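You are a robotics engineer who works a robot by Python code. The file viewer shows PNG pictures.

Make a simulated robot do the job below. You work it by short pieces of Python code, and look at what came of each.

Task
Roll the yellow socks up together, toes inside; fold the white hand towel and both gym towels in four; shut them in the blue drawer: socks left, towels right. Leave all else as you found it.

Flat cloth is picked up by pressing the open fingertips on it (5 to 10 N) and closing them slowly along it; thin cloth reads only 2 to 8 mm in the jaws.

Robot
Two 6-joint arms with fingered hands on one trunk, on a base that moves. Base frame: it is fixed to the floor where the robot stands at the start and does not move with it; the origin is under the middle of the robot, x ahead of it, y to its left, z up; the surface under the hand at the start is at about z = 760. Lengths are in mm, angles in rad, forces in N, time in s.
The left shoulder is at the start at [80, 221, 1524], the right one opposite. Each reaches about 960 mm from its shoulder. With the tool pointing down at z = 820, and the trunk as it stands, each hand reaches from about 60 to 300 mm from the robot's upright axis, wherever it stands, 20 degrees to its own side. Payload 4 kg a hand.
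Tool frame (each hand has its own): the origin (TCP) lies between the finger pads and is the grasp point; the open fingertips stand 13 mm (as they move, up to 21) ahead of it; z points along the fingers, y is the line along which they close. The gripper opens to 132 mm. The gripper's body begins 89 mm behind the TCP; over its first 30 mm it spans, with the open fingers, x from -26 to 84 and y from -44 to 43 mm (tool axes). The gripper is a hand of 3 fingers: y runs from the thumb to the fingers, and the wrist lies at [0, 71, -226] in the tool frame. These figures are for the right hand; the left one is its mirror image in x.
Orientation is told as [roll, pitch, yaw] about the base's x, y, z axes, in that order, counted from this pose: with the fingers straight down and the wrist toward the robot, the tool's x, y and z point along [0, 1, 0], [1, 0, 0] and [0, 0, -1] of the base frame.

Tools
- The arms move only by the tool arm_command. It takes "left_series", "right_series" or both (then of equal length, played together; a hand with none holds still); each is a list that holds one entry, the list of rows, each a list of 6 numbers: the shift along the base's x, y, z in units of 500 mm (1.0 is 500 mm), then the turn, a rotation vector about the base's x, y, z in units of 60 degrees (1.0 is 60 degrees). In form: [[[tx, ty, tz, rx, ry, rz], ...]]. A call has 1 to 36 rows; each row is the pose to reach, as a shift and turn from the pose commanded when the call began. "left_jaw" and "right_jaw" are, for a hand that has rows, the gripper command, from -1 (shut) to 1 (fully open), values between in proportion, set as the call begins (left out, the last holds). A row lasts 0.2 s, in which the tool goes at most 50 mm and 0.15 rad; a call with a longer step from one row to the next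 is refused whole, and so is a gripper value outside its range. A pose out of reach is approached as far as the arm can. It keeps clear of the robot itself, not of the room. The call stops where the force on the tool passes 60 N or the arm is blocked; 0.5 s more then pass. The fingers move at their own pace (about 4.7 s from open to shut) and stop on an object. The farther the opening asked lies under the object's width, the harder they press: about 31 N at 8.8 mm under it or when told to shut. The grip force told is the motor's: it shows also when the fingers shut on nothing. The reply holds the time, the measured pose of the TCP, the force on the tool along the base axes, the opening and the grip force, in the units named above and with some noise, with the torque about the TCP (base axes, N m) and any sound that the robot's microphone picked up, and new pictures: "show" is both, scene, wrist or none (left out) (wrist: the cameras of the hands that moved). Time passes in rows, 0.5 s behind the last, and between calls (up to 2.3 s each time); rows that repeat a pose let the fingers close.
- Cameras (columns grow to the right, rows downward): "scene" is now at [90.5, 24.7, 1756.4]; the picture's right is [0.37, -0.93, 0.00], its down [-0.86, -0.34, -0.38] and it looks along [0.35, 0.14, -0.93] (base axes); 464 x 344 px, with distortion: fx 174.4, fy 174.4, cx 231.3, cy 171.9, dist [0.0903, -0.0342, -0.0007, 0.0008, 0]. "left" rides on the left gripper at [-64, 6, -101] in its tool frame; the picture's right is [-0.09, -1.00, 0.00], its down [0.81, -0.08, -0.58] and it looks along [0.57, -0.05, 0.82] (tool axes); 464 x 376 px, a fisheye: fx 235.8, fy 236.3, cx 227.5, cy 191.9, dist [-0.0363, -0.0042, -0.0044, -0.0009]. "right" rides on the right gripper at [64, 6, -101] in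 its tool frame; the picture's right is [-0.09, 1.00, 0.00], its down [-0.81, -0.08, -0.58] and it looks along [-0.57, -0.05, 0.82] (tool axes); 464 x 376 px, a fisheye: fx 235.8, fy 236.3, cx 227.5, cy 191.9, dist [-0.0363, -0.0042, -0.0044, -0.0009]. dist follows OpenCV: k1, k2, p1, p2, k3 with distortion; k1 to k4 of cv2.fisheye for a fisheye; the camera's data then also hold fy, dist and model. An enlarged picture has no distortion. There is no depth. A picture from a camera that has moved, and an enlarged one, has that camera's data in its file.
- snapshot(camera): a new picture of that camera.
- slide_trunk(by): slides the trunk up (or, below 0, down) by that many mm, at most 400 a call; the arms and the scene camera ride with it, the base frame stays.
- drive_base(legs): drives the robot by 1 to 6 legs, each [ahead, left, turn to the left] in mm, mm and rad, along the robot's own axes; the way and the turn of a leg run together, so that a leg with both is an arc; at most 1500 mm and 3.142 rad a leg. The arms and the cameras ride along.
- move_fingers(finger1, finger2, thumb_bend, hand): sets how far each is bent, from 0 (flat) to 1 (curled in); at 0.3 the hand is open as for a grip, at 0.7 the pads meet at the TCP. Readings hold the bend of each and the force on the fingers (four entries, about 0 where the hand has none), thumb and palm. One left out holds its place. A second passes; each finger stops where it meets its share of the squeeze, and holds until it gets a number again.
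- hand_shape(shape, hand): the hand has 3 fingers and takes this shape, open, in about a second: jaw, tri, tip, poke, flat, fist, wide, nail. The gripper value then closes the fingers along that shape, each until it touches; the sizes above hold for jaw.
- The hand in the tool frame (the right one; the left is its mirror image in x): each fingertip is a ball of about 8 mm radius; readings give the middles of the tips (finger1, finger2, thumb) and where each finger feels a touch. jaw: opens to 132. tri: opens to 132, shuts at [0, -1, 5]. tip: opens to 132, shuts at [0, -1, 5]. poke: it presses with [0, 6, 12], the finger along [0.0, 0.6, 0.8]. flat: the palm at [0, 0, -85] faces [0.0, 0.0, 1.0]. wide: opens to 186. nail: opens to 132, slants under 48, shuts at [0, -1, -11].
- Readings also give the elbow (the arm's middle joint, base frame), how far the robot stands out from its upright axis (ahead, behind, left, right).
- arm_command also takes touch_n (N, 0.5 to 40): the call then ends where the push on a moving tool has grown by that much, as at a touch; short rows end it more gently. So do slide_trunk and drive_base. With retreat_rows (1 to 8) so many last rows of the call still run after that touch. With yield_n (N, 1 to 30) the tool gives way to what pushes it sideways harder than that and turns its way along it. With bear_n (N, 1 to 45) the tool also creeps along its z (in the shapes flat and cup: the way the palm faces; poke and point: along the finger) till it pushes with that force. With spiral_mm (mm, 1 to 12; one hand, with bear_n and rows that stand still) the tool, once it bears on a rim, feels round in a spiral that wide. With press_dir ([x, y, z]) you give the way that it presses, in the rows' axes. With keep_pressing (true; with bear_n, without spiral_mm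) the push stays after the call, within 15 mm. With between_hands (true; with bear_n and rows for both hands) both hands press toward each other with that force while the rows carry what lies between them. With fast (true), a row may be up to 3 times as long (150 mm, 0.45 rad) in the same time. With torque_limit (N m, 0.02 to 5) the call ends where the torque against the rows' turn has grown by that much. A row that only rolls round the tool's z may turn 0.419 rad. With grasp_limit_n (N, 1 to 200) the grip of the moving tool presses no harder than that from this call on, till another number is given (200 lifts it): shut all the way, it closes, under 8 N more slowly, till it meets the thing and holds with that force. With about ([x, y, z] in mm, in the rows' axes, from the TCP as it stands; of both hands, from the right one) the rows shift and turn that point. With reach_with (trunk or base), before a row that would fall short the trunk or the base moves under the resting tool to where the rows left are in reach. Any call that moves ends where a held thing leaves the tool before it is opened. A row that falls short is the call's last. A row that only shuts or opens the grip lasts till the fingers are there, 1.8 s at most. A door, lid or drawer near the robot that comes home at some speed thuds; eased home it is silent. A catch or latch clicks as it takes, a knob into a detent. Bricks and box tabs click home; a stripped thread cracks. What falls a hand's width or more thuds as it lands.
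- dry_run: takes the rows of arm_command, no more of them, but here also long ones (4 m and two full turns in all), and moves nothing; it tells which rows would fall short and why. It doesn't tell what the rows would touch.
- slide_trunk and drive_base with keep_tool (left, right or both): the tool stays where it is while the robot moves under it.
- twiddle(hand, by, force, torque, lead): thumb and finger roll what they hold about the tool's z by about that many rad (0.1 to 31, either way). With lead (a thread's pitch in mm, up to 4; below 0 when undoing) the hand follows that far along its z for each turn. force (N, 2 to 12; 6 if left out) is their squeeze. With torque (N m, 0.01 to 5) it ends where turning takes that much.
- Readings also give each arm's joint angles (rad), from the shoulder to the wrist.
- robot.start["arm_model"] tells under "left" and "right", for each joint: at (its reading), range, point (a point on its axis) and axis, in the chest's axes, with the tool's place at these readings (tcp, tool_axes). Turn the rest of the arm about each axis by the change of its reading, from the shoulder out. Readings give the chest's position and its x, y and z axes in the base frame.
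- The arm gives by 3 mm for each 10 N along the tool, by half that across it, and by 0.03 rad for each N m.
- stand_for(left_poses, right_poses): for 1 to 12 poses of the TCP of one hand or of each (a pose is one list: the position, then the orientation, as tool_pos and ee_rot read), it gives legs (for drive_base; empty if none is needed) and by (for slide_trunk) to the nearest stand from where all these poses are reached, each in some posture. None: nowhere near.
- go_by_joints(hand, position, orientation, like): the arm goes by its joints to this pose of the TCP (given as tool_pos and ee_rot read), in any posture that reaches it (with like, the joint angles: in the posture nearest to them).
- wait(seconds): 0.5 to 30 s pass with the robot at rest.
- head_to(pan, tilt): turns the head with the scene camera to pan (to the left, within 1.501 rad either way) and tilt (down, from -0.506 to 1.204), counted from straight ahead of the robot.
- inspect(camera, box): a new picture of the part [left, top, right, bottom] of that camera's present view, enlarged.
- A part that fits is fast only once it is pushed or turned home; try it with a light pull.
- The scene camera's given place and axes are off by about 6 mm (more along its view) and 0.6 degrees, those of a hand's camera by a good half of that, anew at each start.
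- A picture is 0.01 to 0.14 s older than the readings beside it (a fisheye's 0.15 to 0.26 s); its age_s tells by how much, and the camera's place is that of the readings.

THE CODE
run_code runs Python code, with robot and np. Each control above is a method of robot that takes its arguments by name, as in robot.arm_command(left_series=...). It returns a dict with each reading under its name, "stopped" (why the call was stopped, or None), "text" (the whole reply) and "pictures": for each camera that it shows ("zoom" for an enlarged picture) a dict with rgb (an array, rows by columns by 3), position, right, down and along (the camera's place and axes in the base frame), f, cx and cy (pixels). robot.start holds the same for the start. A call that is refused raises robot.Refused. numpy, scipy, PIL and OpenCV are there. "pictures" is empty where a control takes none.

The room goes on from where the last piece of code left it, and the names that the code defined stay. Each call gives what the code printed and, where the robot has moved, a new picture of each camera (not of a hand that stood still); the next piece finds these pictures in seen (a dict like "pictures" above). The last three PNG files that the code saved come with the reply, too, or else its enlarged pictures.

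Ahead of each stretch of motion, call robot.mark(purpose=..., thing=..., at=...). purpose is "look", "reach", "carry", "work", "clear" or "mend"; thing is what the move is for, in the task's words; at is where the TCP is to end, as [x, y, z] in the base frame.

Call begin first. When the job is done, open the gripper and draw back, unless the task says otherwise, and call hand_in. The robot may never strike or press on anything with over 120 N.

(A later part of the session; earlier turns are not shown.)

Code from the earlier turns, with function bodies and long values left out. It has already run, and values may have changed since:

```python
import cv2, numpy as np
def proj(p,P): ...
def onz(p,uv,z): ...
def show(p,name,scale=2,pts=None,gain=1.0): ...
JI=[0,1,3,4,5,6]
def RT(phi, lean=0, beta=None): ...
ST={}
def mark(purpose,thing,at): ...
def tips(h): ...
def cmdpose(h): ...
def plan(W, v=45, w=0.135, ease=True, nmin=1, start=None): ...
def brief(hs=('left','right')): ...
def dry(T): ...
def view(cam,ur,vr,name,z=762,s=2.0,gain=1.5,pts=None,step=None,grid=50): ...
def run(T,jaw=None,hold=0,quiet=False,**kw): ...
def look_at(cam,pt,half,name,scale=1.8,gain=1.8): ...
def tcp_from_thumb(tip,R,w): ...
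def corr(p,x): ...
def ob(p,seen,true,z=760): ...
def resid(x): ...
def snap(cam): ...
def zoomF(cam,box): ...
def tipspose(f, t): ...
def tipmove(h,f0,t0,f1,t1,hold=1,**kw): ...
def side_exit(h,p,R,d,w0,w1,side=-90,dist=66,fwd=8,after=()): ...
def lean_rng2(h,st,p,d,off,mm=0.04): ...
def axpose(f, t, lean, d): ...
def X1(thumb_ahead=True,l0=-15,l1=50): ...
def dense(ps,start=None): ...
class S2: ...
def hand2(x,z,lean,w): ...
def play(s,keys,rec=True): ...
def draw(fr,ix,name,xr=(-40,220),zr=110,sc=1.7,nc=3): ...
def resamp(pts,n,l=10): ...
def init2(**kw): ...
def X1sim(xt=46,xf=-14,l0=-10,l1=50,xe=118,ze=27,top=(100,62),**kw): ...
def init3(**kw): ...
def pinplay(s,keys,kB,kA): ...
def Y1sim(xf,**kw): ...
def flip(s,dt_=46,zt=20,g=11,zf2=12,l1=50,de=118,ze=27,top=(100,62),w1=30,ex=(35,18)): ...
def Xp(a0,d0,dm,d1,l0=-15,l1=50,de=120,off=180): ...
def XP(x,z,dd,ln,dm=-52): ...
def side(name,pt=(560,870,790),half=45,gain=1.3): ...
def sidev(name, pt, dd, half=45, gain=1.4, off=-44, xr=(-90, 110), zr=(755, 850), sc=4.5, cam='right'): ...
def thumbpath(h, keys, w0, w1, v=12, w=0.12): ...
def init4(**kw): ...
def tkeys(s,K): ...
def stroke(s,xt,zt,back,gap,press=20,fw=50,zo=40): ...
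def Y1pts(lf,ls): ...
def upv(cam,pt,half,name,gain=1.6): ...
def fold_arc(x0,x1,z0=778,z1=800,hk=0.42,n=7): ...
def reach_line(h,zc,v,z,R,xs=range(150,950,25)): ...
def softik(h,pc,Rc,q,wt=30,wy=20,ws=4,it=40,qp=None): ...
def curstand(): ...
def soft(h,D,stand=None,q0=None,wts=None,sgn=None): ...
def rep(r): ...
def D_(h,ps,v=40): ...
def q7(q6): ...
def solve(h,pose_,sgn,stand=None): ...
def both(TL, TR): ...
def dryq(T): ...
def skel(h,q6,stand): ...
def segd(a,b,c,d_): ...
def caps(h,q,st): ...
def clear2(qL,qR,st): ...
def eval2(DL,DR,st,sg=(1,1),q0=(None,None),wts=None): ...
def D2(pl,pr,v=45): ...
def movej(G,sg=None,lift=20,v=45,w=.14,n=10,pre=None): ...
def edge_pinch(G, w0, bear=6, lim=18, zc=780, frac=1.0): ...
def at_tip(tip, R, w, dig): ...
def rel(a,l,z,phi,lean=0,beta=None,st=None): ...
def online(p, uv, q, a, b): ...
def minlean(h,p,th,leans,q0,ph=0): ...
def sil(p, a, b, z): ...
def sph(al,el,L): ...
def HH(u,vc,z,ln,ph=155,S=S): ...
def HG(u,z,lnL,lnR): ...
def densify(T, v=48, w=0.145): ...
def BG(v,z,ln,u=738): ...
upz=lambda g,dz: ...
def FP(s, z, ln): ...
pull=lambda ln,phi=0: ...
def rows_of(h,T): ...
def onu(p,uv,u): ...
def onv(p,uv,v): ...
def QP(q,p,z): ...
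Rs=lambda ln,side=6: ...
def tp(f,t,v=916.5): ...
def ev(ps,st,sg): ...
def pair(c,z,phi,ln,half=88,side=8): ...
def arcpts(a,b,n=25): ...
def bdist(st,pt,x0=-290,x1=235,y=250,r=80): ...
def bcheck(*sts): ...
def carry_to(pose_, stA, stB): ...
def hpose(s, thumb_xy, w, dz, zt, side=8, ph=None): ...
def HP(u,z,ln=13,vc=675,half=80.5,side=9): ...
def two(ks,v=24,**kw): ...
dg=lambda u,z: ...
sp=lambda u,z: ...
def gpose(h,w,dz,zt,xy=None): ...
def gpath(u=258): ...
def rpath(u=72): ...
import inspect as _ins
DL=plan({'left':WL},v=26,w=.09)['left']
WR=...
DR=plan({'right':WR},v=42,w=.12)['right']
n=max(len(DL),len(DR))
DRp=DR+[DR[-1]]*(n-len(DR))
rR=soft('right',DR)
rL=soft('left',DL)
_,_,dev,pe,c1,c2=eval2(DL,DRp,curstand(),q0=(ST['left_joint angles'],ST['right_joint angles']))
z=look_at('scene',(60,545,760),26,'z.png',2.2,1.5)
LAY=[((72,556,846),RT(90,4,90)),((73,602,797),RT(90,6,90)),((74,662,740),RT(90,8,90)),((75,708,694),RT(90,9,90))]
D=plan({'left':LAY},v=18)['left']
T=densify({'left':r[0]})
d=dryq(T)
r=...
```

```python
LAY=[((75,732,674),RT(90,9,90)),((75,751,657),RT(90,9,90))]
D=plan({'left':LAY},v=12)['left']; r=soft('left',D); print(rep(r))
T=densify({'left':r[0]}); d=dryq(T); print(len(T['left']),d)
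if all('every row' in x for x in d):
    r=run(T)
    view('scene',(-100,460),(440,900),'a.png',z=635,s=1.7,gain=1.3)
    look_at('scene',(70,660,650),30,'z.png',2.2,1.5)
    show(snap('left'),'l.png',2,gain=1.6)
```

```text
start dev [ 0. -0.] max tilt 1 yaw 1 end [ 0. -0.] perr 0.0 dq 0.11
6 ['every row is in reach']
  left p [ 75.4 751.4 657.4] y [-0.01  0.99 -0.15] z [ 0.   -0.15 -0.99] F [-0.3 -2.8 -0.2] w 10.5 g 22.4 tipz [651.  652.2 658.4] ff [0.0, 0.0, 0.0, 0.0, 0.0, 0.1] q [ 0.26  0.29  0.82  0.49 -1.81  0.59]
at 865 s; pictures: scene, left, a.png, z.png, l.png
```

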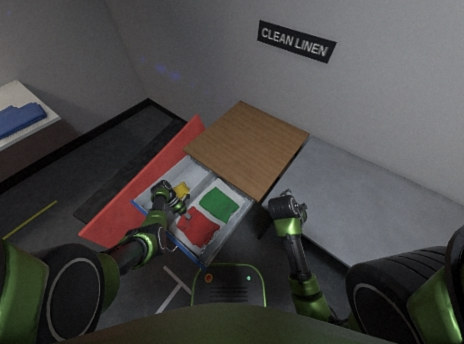

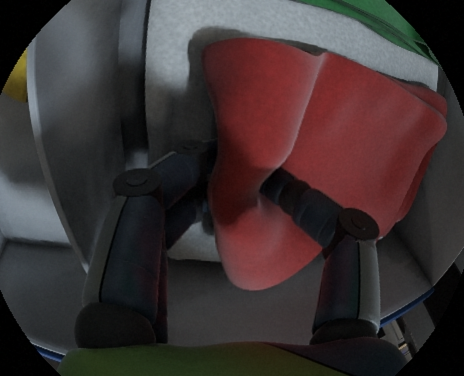

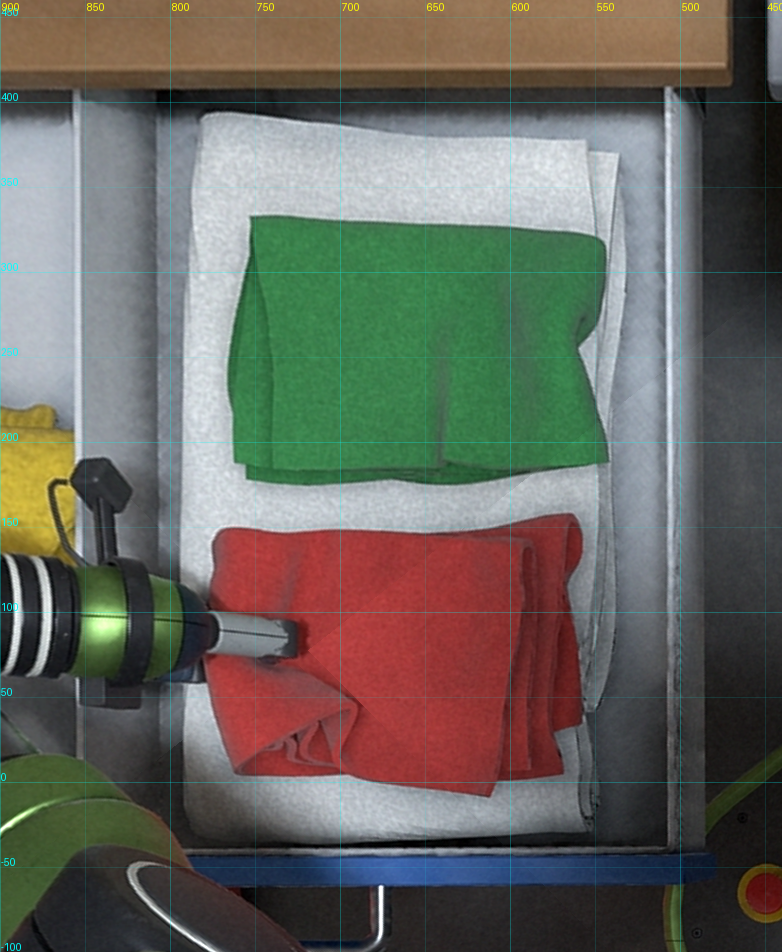

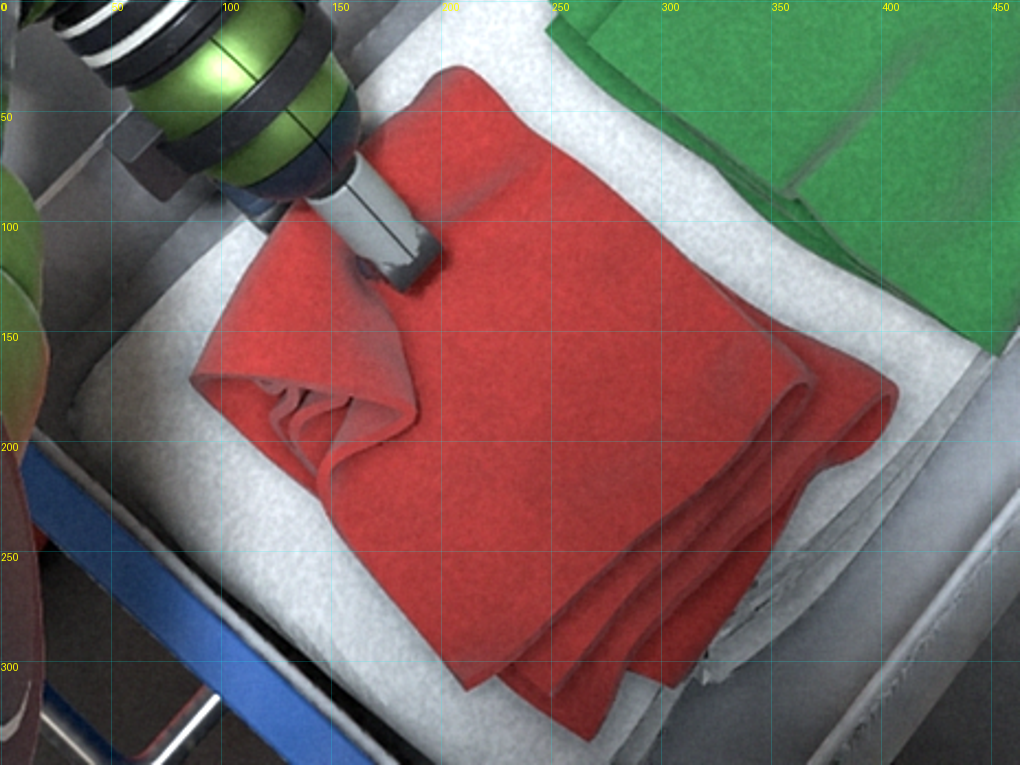

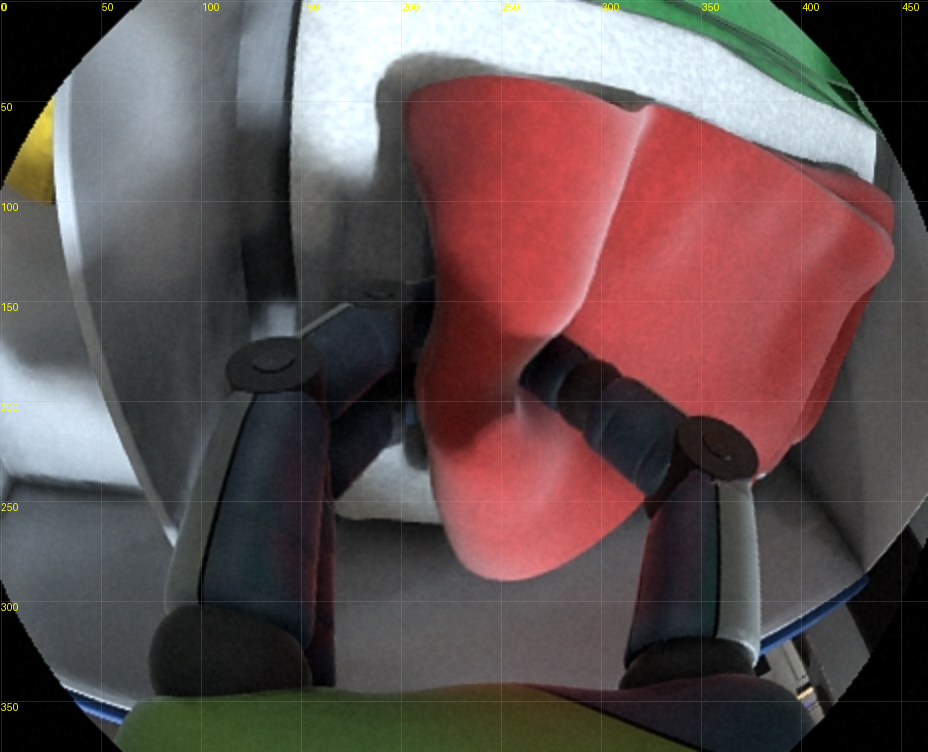

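```python
look_at('scene',(25,725,650),11,'z.png',2.2,1.9)
look_at('scene',(35,590,635),13,'z1.png',2.2,1.9)
z=zoomF('left',[190,20,460,300]); show(z,'l.png',2.2,gain=1.9)
print(tips('left'))
```

```text
[[ 86.27 753.92 650.99]
 [ 63.36 756.11 652.16]
 [ 75.87 732.15 658.39]]
at 865 s; pictures: z.png, z1.png, l.png
```

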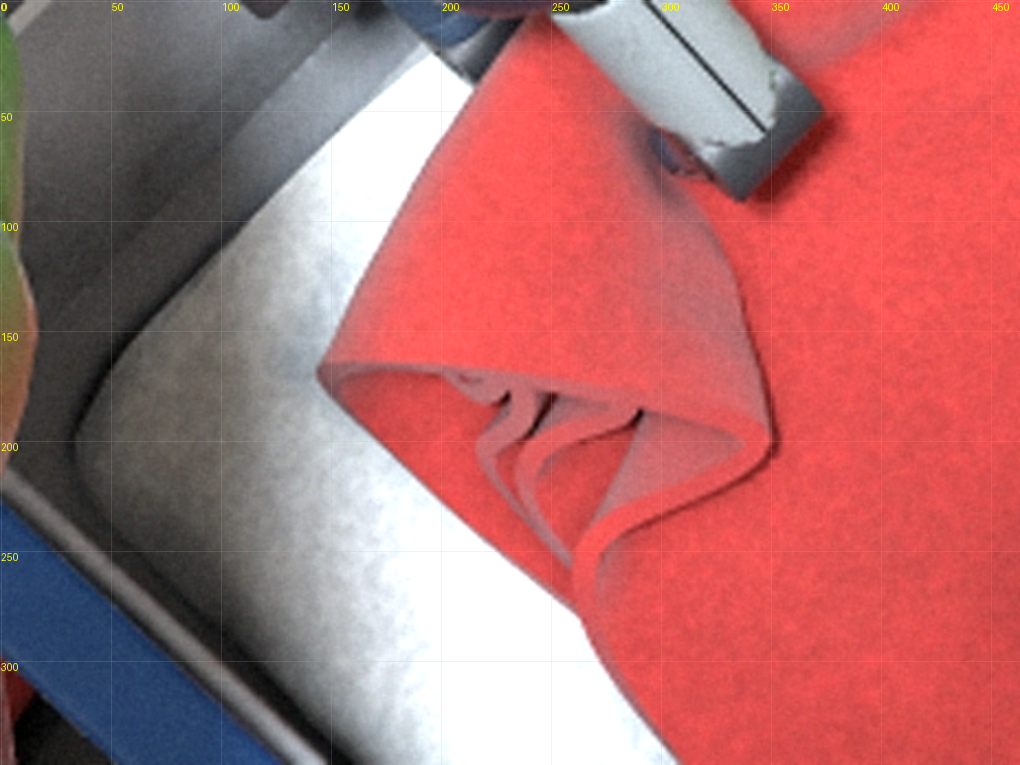

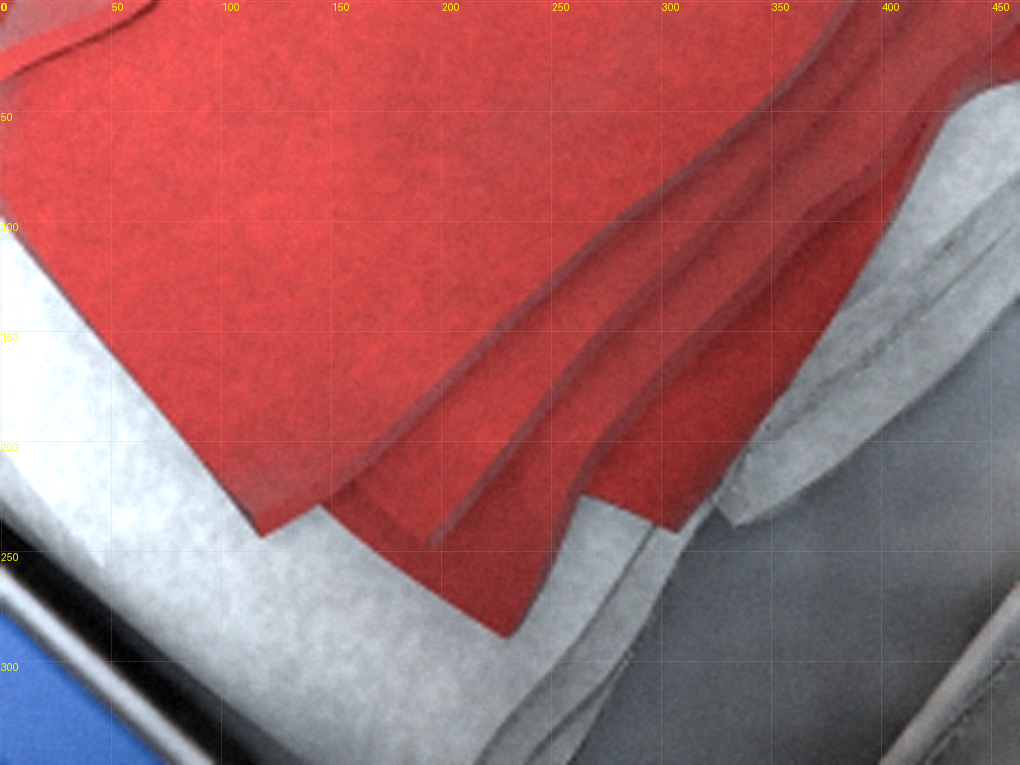

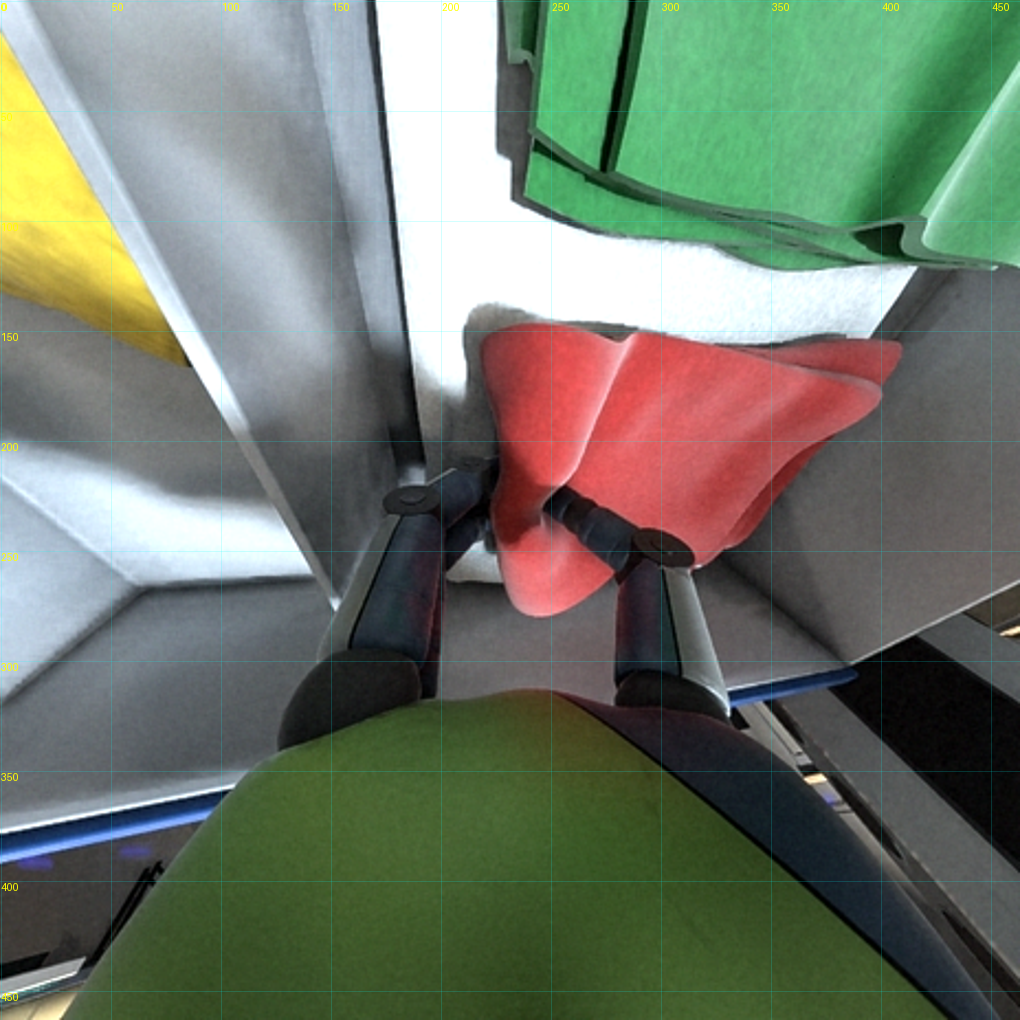

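```python
pL,RL=cmdpose('left')
for phi,lean,beta in ((180,0,0),(180,5,270),(170,5,300),(160,8,300),(180,10,0)):
    W=[((300,420,900),RT(105,20,240)),((170,540,830),RT(150,8,270)),((85,620,750),RT(phi,lean,beta)),((70,642,660),RT(phi,lean,beta)),((70,610,650),RT(phi,lean,beta))]
    DR=plan({'right':W},v=40,w=.13)['right']
    rL,rR,dev,pe,c1,c2=eval2([(pL,RL)]*len(DR),DR,curstand(),q0=(ST['left_joint angles'],ST['right_joint angles']))
    print(phi,lean,beta,len(DR),rep(rR),round(c1),round(c2),np.round(rR[3][-1],2))
    print('   ',dryq(densify({'right':rR[0]})))
```

```text
180 0 0 21 start dev [ 2. -0.] max tilt 7 yaw 8 end [0. 0.] perr 0.2 dq 0.26 -16 153 [-1.09  0.39  0.68 -0.71 -1.31 -1.11]
    ['every row is in reach']
180 5 270 21 start dev [ 2. -0.] max tilt 7 yaw 8 end [0. 0.] perr 0.2 dq 0.24 -3 153 [-1.1   0.31  0.81 -0.73 -1.29 -1.07]
    ['every row is in reach']
170 5 300 20 start dev [ 2. -0.] max tilt 7 yaw 8 end [0. 0.] perr 0.2 dq 0.25 -14 156 [-1.07  0.35  0.76 -0.64 -1.35 -0.98]
    ['every row is in reach']
160 8 300 20 start dev [ 2. -0.] max tilt 7 yaw 8 end [0. 0.] perr 0.2 dq 0.25 -9 160 [-1.05  0.34  0.77 -0.56 -1.39 -0.87]
    ['every row is in reach']
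180 10 0 21 start dev [ 2. -0.] max tilt 7 yaw 8 end [0. 0.] perr 0.2 dq 0.24 7 167 [-1.01  0.34  0.79 -0.55 -1.24 -1.26]
    ['every row is in reach']
at 865 s; pictures: scene
```

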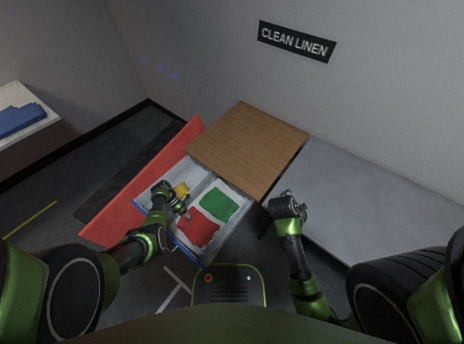

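```python
names=['upper','fore1','fore2','wrist','hand','fing','cam']
def pairs(qL,qR,st,k=3):
    cl,sl=caps('left',qL,st); cr,sr=caps('right',qR,st)
    L=sorted((round(segd(a,b,c,d_)-r1-r2),names[i],names[j]) for i,(a,b,r1) in enumerate(cl) for j,(c,d_,r2) in enumerate(cr))
    return L[:k],sl,sr
st=curstand(); qL=np.array(ST['left_joint angles'])[JI]
for phi,lean,beta,p in ((180,0,0,(70,642,655)),(180,8,270,(70,642,655)),(180,12,270,(70,642,655)),(135,15,300,(50,640,655)),(90,15,270,(25,640,655)),(90,25,290,(25,640,655)),(180,25,0,(25,640,655)),(120,25,320,(25,640,655))):
    W=[((300,420,900),RT(105,20,240)),((170,540,830),RT((phi+105)/2,8,270)),(np.array(p)+[10,-20,90],RT(phi,lean,beta)),(p,RT(phi,lean,beta))]
    DR=plan({'right':W},v=40,w=.13)['right']; rR=soft('right',DR)
    L,sl,sr=pairs(qL,rR[3][-1],st); print(phi,lean,beta,np.round(rR[1][-1]),L)
print({k:np.round(v) for k,v in sl.items()})
```

```text
180 0 0 [ 1. -1.] [(5, 'fore1', 'fore2'), (9, 'fore1', 'wrist'), (10, 'fore2', 'fore2')]
180 8 270 [ 0. -0.] [(21, 'fore1', 'fore2'), (25, 'fore1', 'wrist'), (31, 'fore2', 'fore2')]
180 12 270 [ 0. -0.] [(32, 'fore1', 'fore2'), (36, 'fore1', 'wrist'), (42, 'fore2', 'fore2')]
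135 15 300 [ 0. -0.] [(15, 'fore1', 'fore2'), (18, 'fore2', 'fore2'), (19, 'fore1', 'wrist')]
90 15 270 [1. 0.] [(7, 'fore1', 'fore2'), (8, 'fore2', 'fore2'), (11, 'fore1', 'wrist')]
90 25 290 [0. 0.] [(46, 'fore1', 'fore2'), (49, 'fore2', 'fore2'), (50, 'fore1', 'wrist')]
180 25 0 [0. 0.] [(30, 'fore2', 'fore2'), (32, 'hand', 'hand'), (33, 'fore1', 'fore2')]
120 25 320 [0. 0.] [(39, 'fore2', 'fore2'), (43, 'fore2', 'wrist'), (44, 'fore1', 'fore2')]
{'sh': array([-189.,  506., 1405.]), 'el': array([-102.,  622., 1058.]), 'fa': array([-53., 687., 975.]), 'wr': array([ 73., 854., 872.]), 'w2': array([ 74., 801., 826.]), 'palm': array([ 74., 767., 774.]), 'tcp': array([ 75., 750., 660.]), 'elc': array([ 216.,  256., -347.])}
at 865 s; pictures: none, as the robot has not moved
```

```python
RS=RT(180,12,270)
W=[((280,410,860),RT(112,20,245)),((140,505,780),RT(163,12,268)),((78,580,715),RS),((70,625,678),RS),((70,646,662),RS)]
DR=plan({'right':W},v=36,w=.13)['right']; rR=soft('right',DR); print(rep(rR))
cl=[pairs(qL,q,st,1)[0][0][0] for q in rR[3]]; print(cl)
T=densify({'right':rR[0]}); d=dryq(T); print(len(T['right']),d)
if all('every row' in x for x in d) and min(cl)>15:
    mark('reach','red gym towel',(70,646,650))
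    r=run(T,jaw={'right':94},hold=2)
    print(tips('right'))
    view('scene',(-100,460),(440,900),'a.png',z=635,s=1.7,gain=1.3)
    show(snap('right'),'r.png',2,gain=1.6)
    show(snap('left'),'l.png',2,gain=1.6)
```

```text
start dev [ 0. -0.] max tilt 2 yaw 2 end [ 0. -0.] perr 0.0 dq 0.22
[318, 317, 311, 305, 299, 292, 284, 266, 241, 217, 194, 172, 149, 128, 106, 85, 67, 53, 39, 28, 25]
21 ['every row is in reach']
  note: ['left_mean force: [0.0, -2.98, -0.19]', 'right_mean force: [-0.13, -0.01, -1.34]']
  right p [ 70.1 645.7 661.2] y [-1.   -0.01  0.01] z [-0.01  0.21 -0.98] F [-0.1 -0.4 -0.3] w 94.9 g 0.0 tipz [654.1 658.7 657.1] ff [0.0, 0.0, 0.1, 0.0, 0.0, 0.0] q [-1.1   0.3   0.85 -0.78 -1.22 -1.  ]
[[ 14.5  634.19 654.1 ]
 [ 14.8  657.95 658.73]
 [126.16 647.11 657.05]]
at 870 s; pictures: scene, right, a.png, r.png, l.png
```

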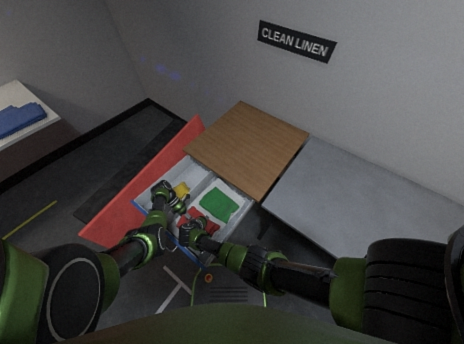

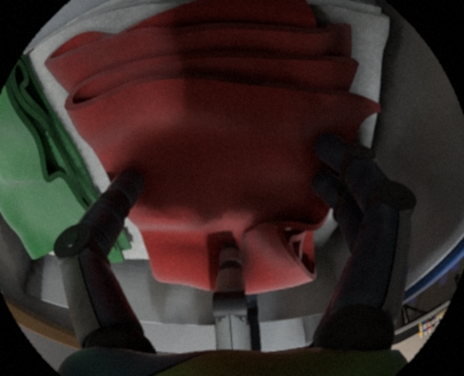

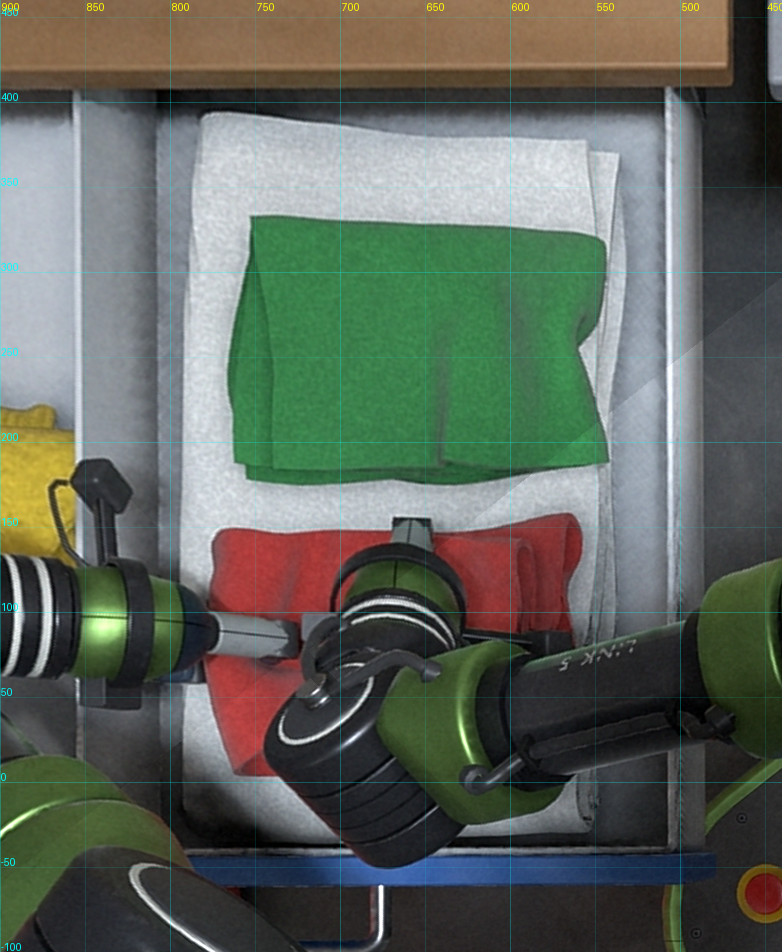

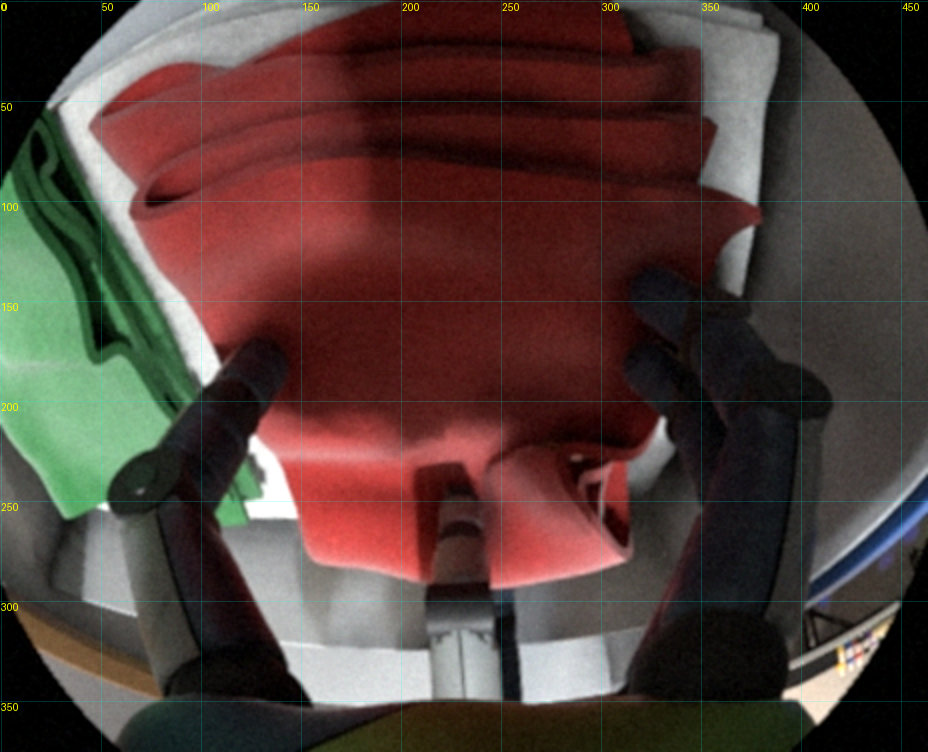

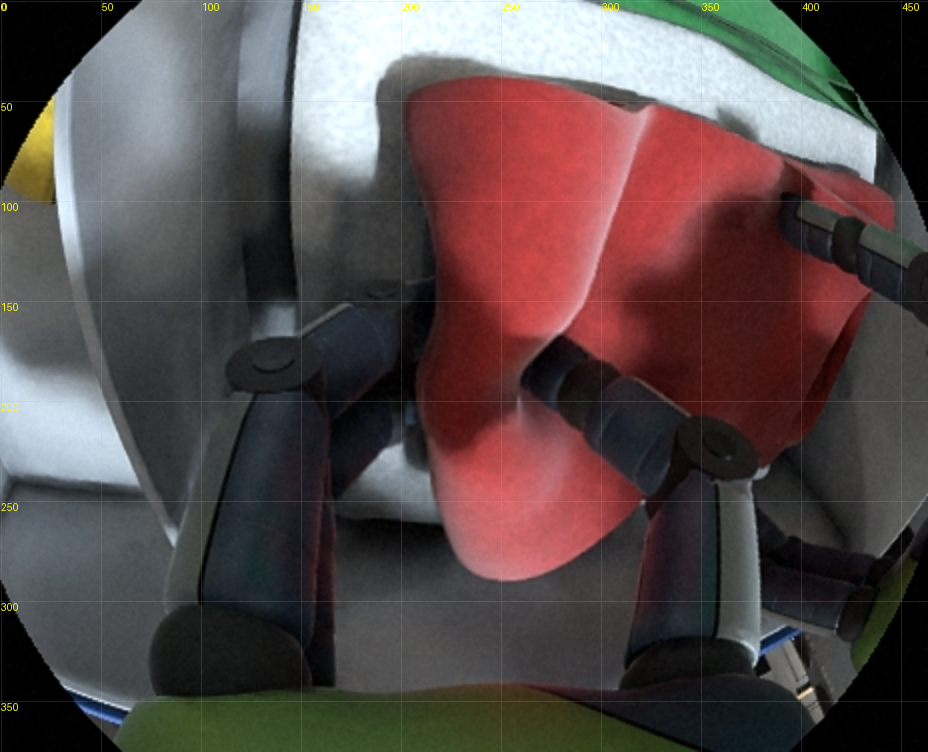

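```python
def rview(name,cam='right',ur=(-40,190),vr=(520,800),z=640,s=3):
    return view(cam,ur,vr,name,z=z,s=s,gain=2.0)
rview('b0.png')
mark('work','red gym towel',(70,646,645))
T=plan({'right':[((70,646,638),RS)]},v=2.5,ease=False)
r=run(T,touch_n=3.0)
print(tips('right'),ST['right_finger forces'])
show(snap('right'),'r.png',2,gain=1.9)
rview('b1.png')
```

```text
note: ["stopped in row 7 (right hand): the force on the tool changed by as much as was asked; the commanded pose now lies on the row's line, as far along as the tool got"]
  STOPPED stopped in row 7 (right hand): the force on the tool changed by as much as was asked; the commanded pose now lies on the row's line, as far along as the tool got
  right p [ 69.9 646.  649.6] y [-1.   -0.01  0.01] z [-0.01  0.21 -0.98] F [0.3 0.3 2.5] w 94.5 g 0.1 tipz [642.5 647.2 645.5] ff [0.1, 0.0, 0.1, 0.0, 0.0, 0.1] q [-1.1   0.33  0.77 -0.79 -1.18 -0.96]
[[ 14.27 634.55 642.48]
 [ 14.57 658.3  647.16]
 [125.92 647.47 645.46]] [0.1, 0.0, 0.1, 0.0, 0.0, 0.1]
at 872 s; pictures: scene, right, b0.png, r.png, b1.png
```

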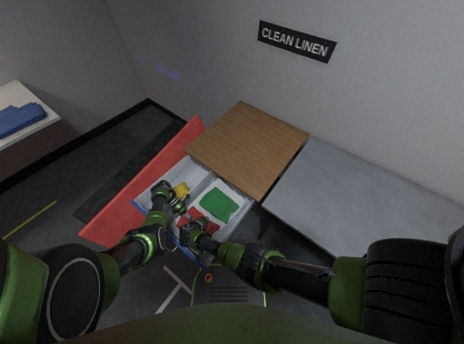

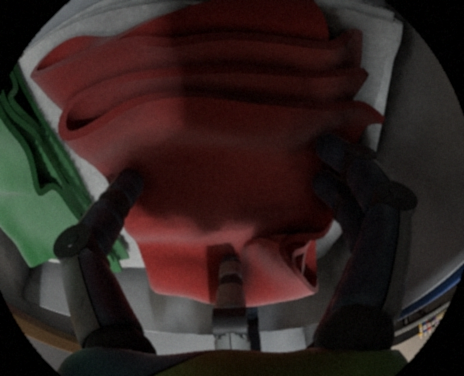

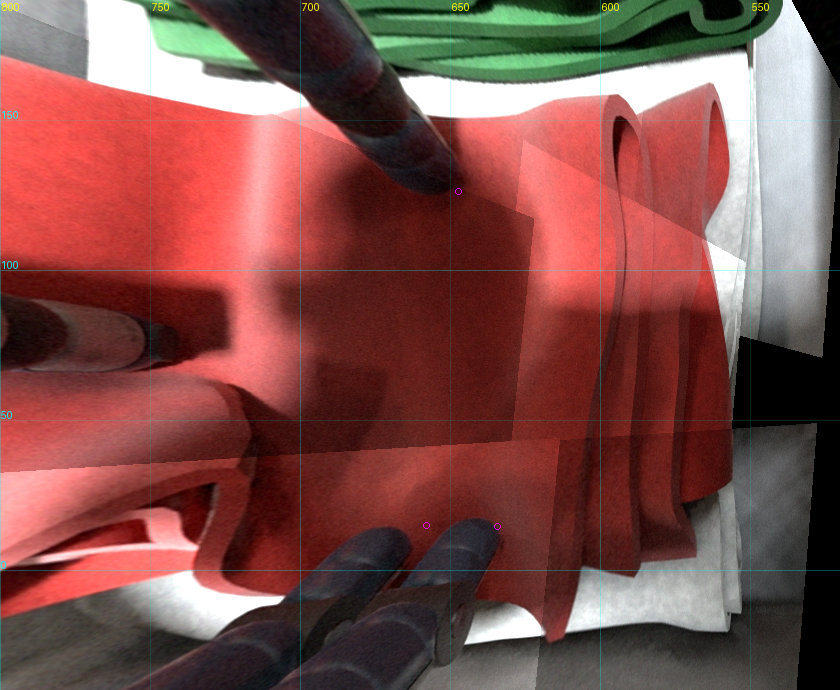

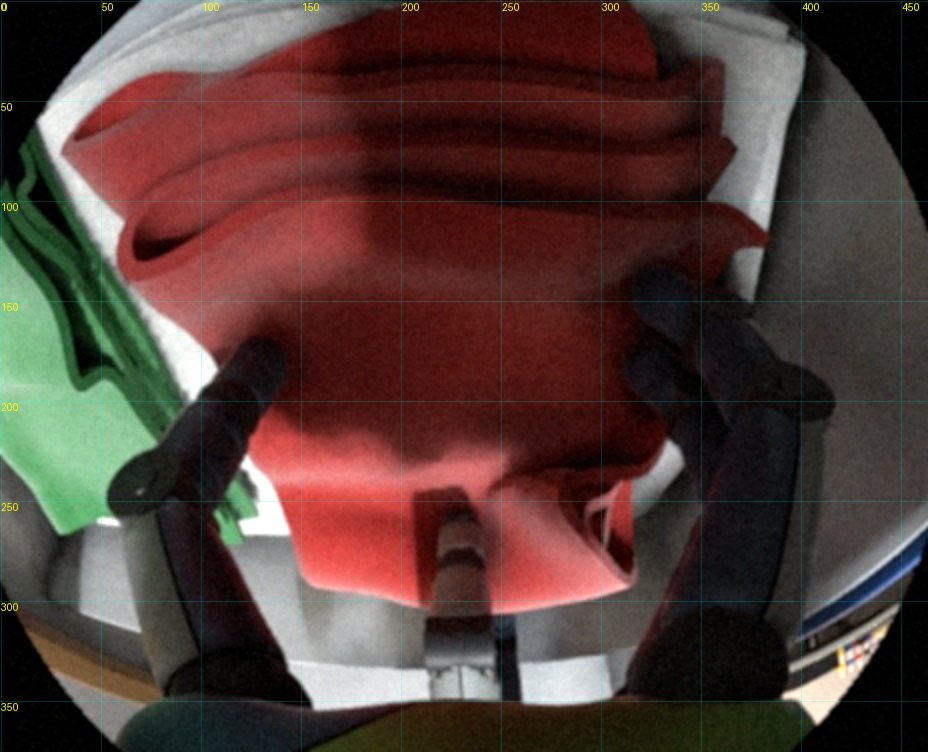

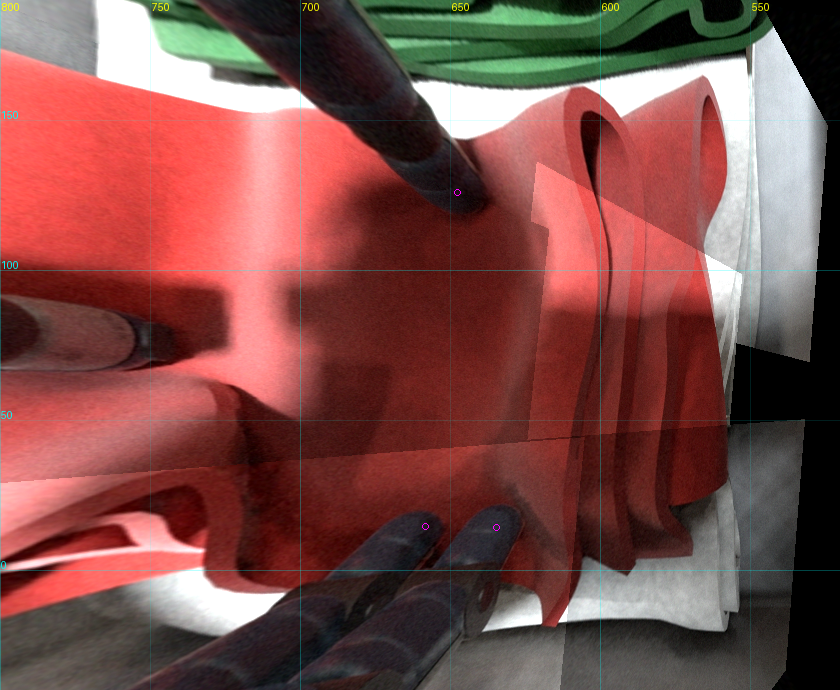

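```python
mark('work','red gym towel',(70,628,653))
T=plan({'right':[((70,643,652.5),RS),((70,628,653),RS)]},v=4,ease=False)
r=run(T,hold=2); brief(('left',))
show(snap('right'),'r.png',2,gain=1.9)
rview('b1.png',z=645)
show(snap('left'),'l.png',2,gain=1.6)
```

```text
note: ['left_mean force: [0.35, -3.49, -0.33]', 'right_mean force: [-0.96, 1.77, 0.07]']
  right p [ 70.4 628.5 653.2] y [-1.  0. -0.] z [ 0.    0.21 -0.98] F [-0.7  2.1 -0.1] w 94.2 g 0.0 tipz [645.5 650.1 649.7] ff [0.0, 0.0, 0.1, 0.0, 0.0, 0.1] q [-1.11  0.26  0.88 -0.78 -1.23 -0.98]
  left p [ 75.2 751.5 656.8] y [-0.01  0.99 -0.15] z [ 0.   -0.15 -0.99] F [-0.2 -3.5 -0.1] w 10.5 g 22.1 tipz [650.4 651.6 657.8] ff [0.0, 0.1, 0.0, 0.1, 0.0, 0.0] q [ 0.26  0.29  0.82  0.49 -1.81  0.6 ]
at 879 s; pictures: scene, right, r.png, b1.png, l.png
```

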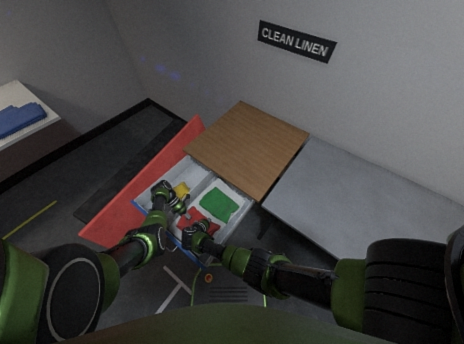

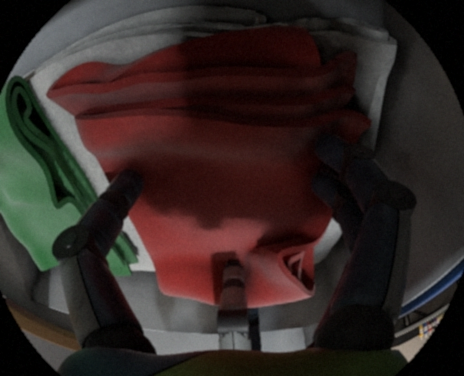

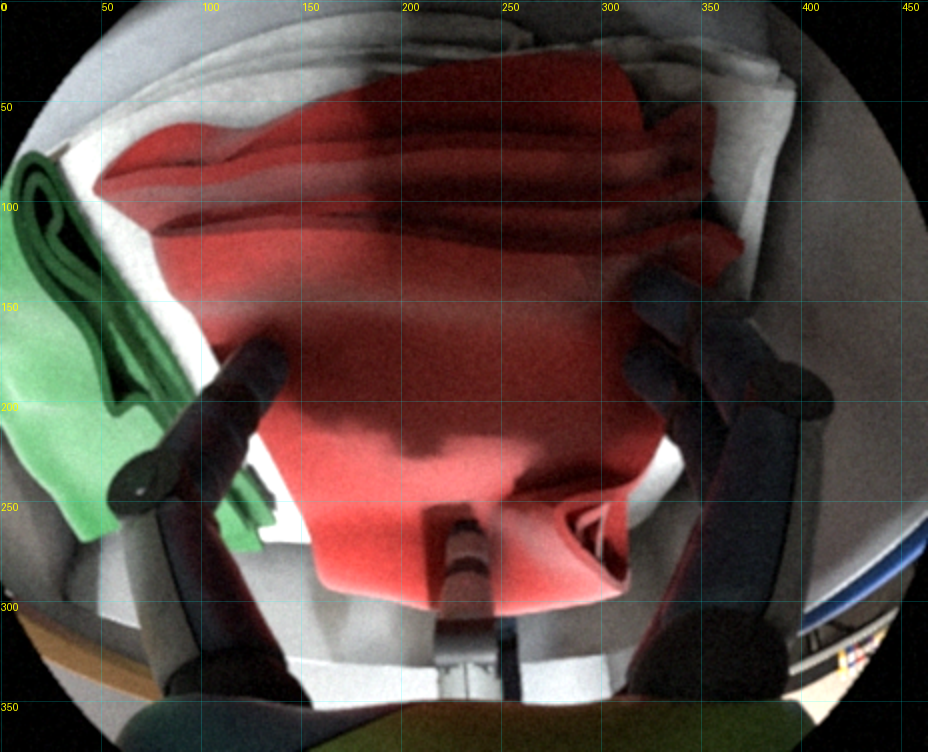

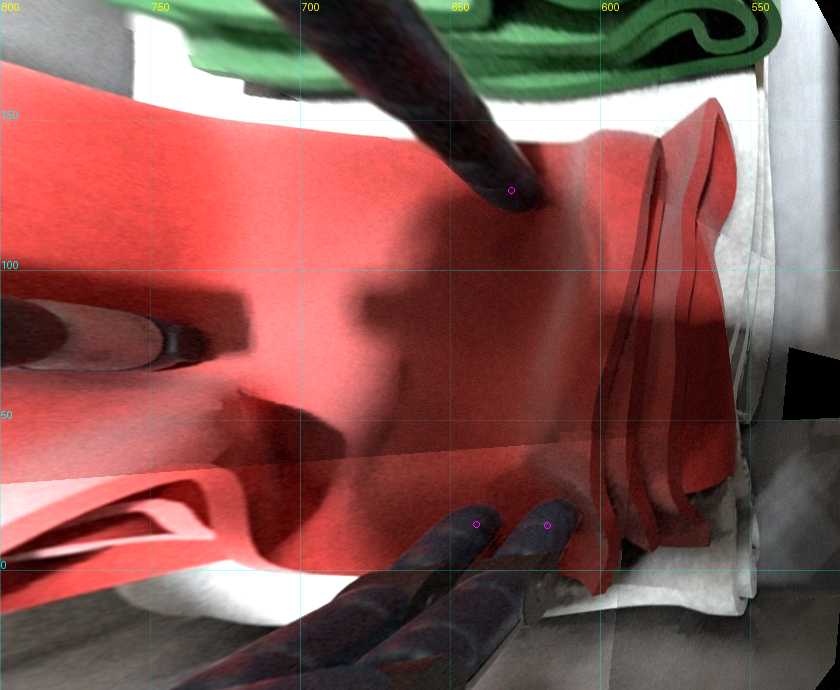

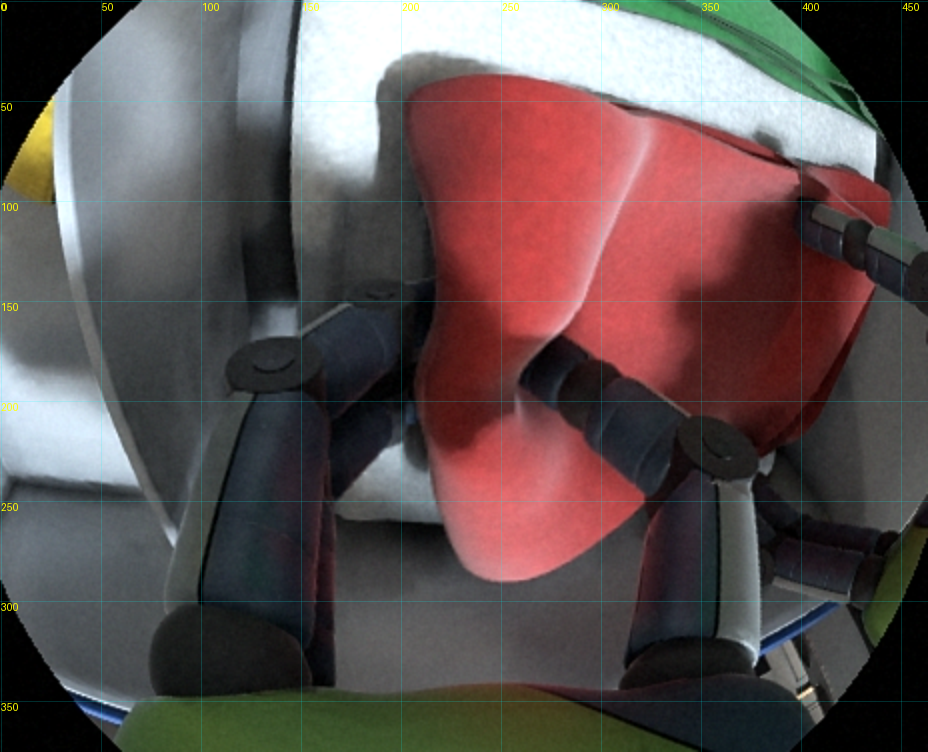

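```python
mark('work','red gym towel',(70,611,654))
pL,RL=cmdpose('left'); p0,_=cmdpose('right')
TR=[(p0,RS)]*3+plan({'right':[((70,611,654),RS)]},v=3,ease=False)['right']
r=run({'left':[(pL,RL)]*len(TR),'right':TR},jaw={'left':24},hold=2)
show(snap('right'),'r.png',2,gain=1.9)
rview('b1.png',z=645)
show(snap('left'),'l.png',2,gain=1.6)
```

```text
note: ['left_mean force: [-0.28, -3.07, -0.43]', 'right_mean force: [-0.85, 1.15, -0.03]']
  left p [ 75.1 751.1 656.8] y [-0.01  0.99 -0.16] z [ 0.   -0.16 -0.99] F [-1.  -3.  -0.4] w 19.4 g 0.1 tipz [649.  648.6 655.9] ff [0.1, 0.1, 0.0, 0.1, 0.1, 0.0] q [ 0.26  0.29  0.82  0.5  -1.81  0.6 ]
  right p [ 69.8 611.2 654.6] y [-1.  0. -0.] z [ 0.    0.21 -0.98] F [-0.4  1.2  0. ] w 73.8 g 1.1 tipz [646.9 652.2 650.8] ff [0.1, 0.0, 0.0, 0.0, 0.1, 0.0] q [-1.12  0.2   0.97 -0.78 -1.26 -1.  ]
at 882 s; pictures: scene, right, left, r.png, b1.png, l.png
```

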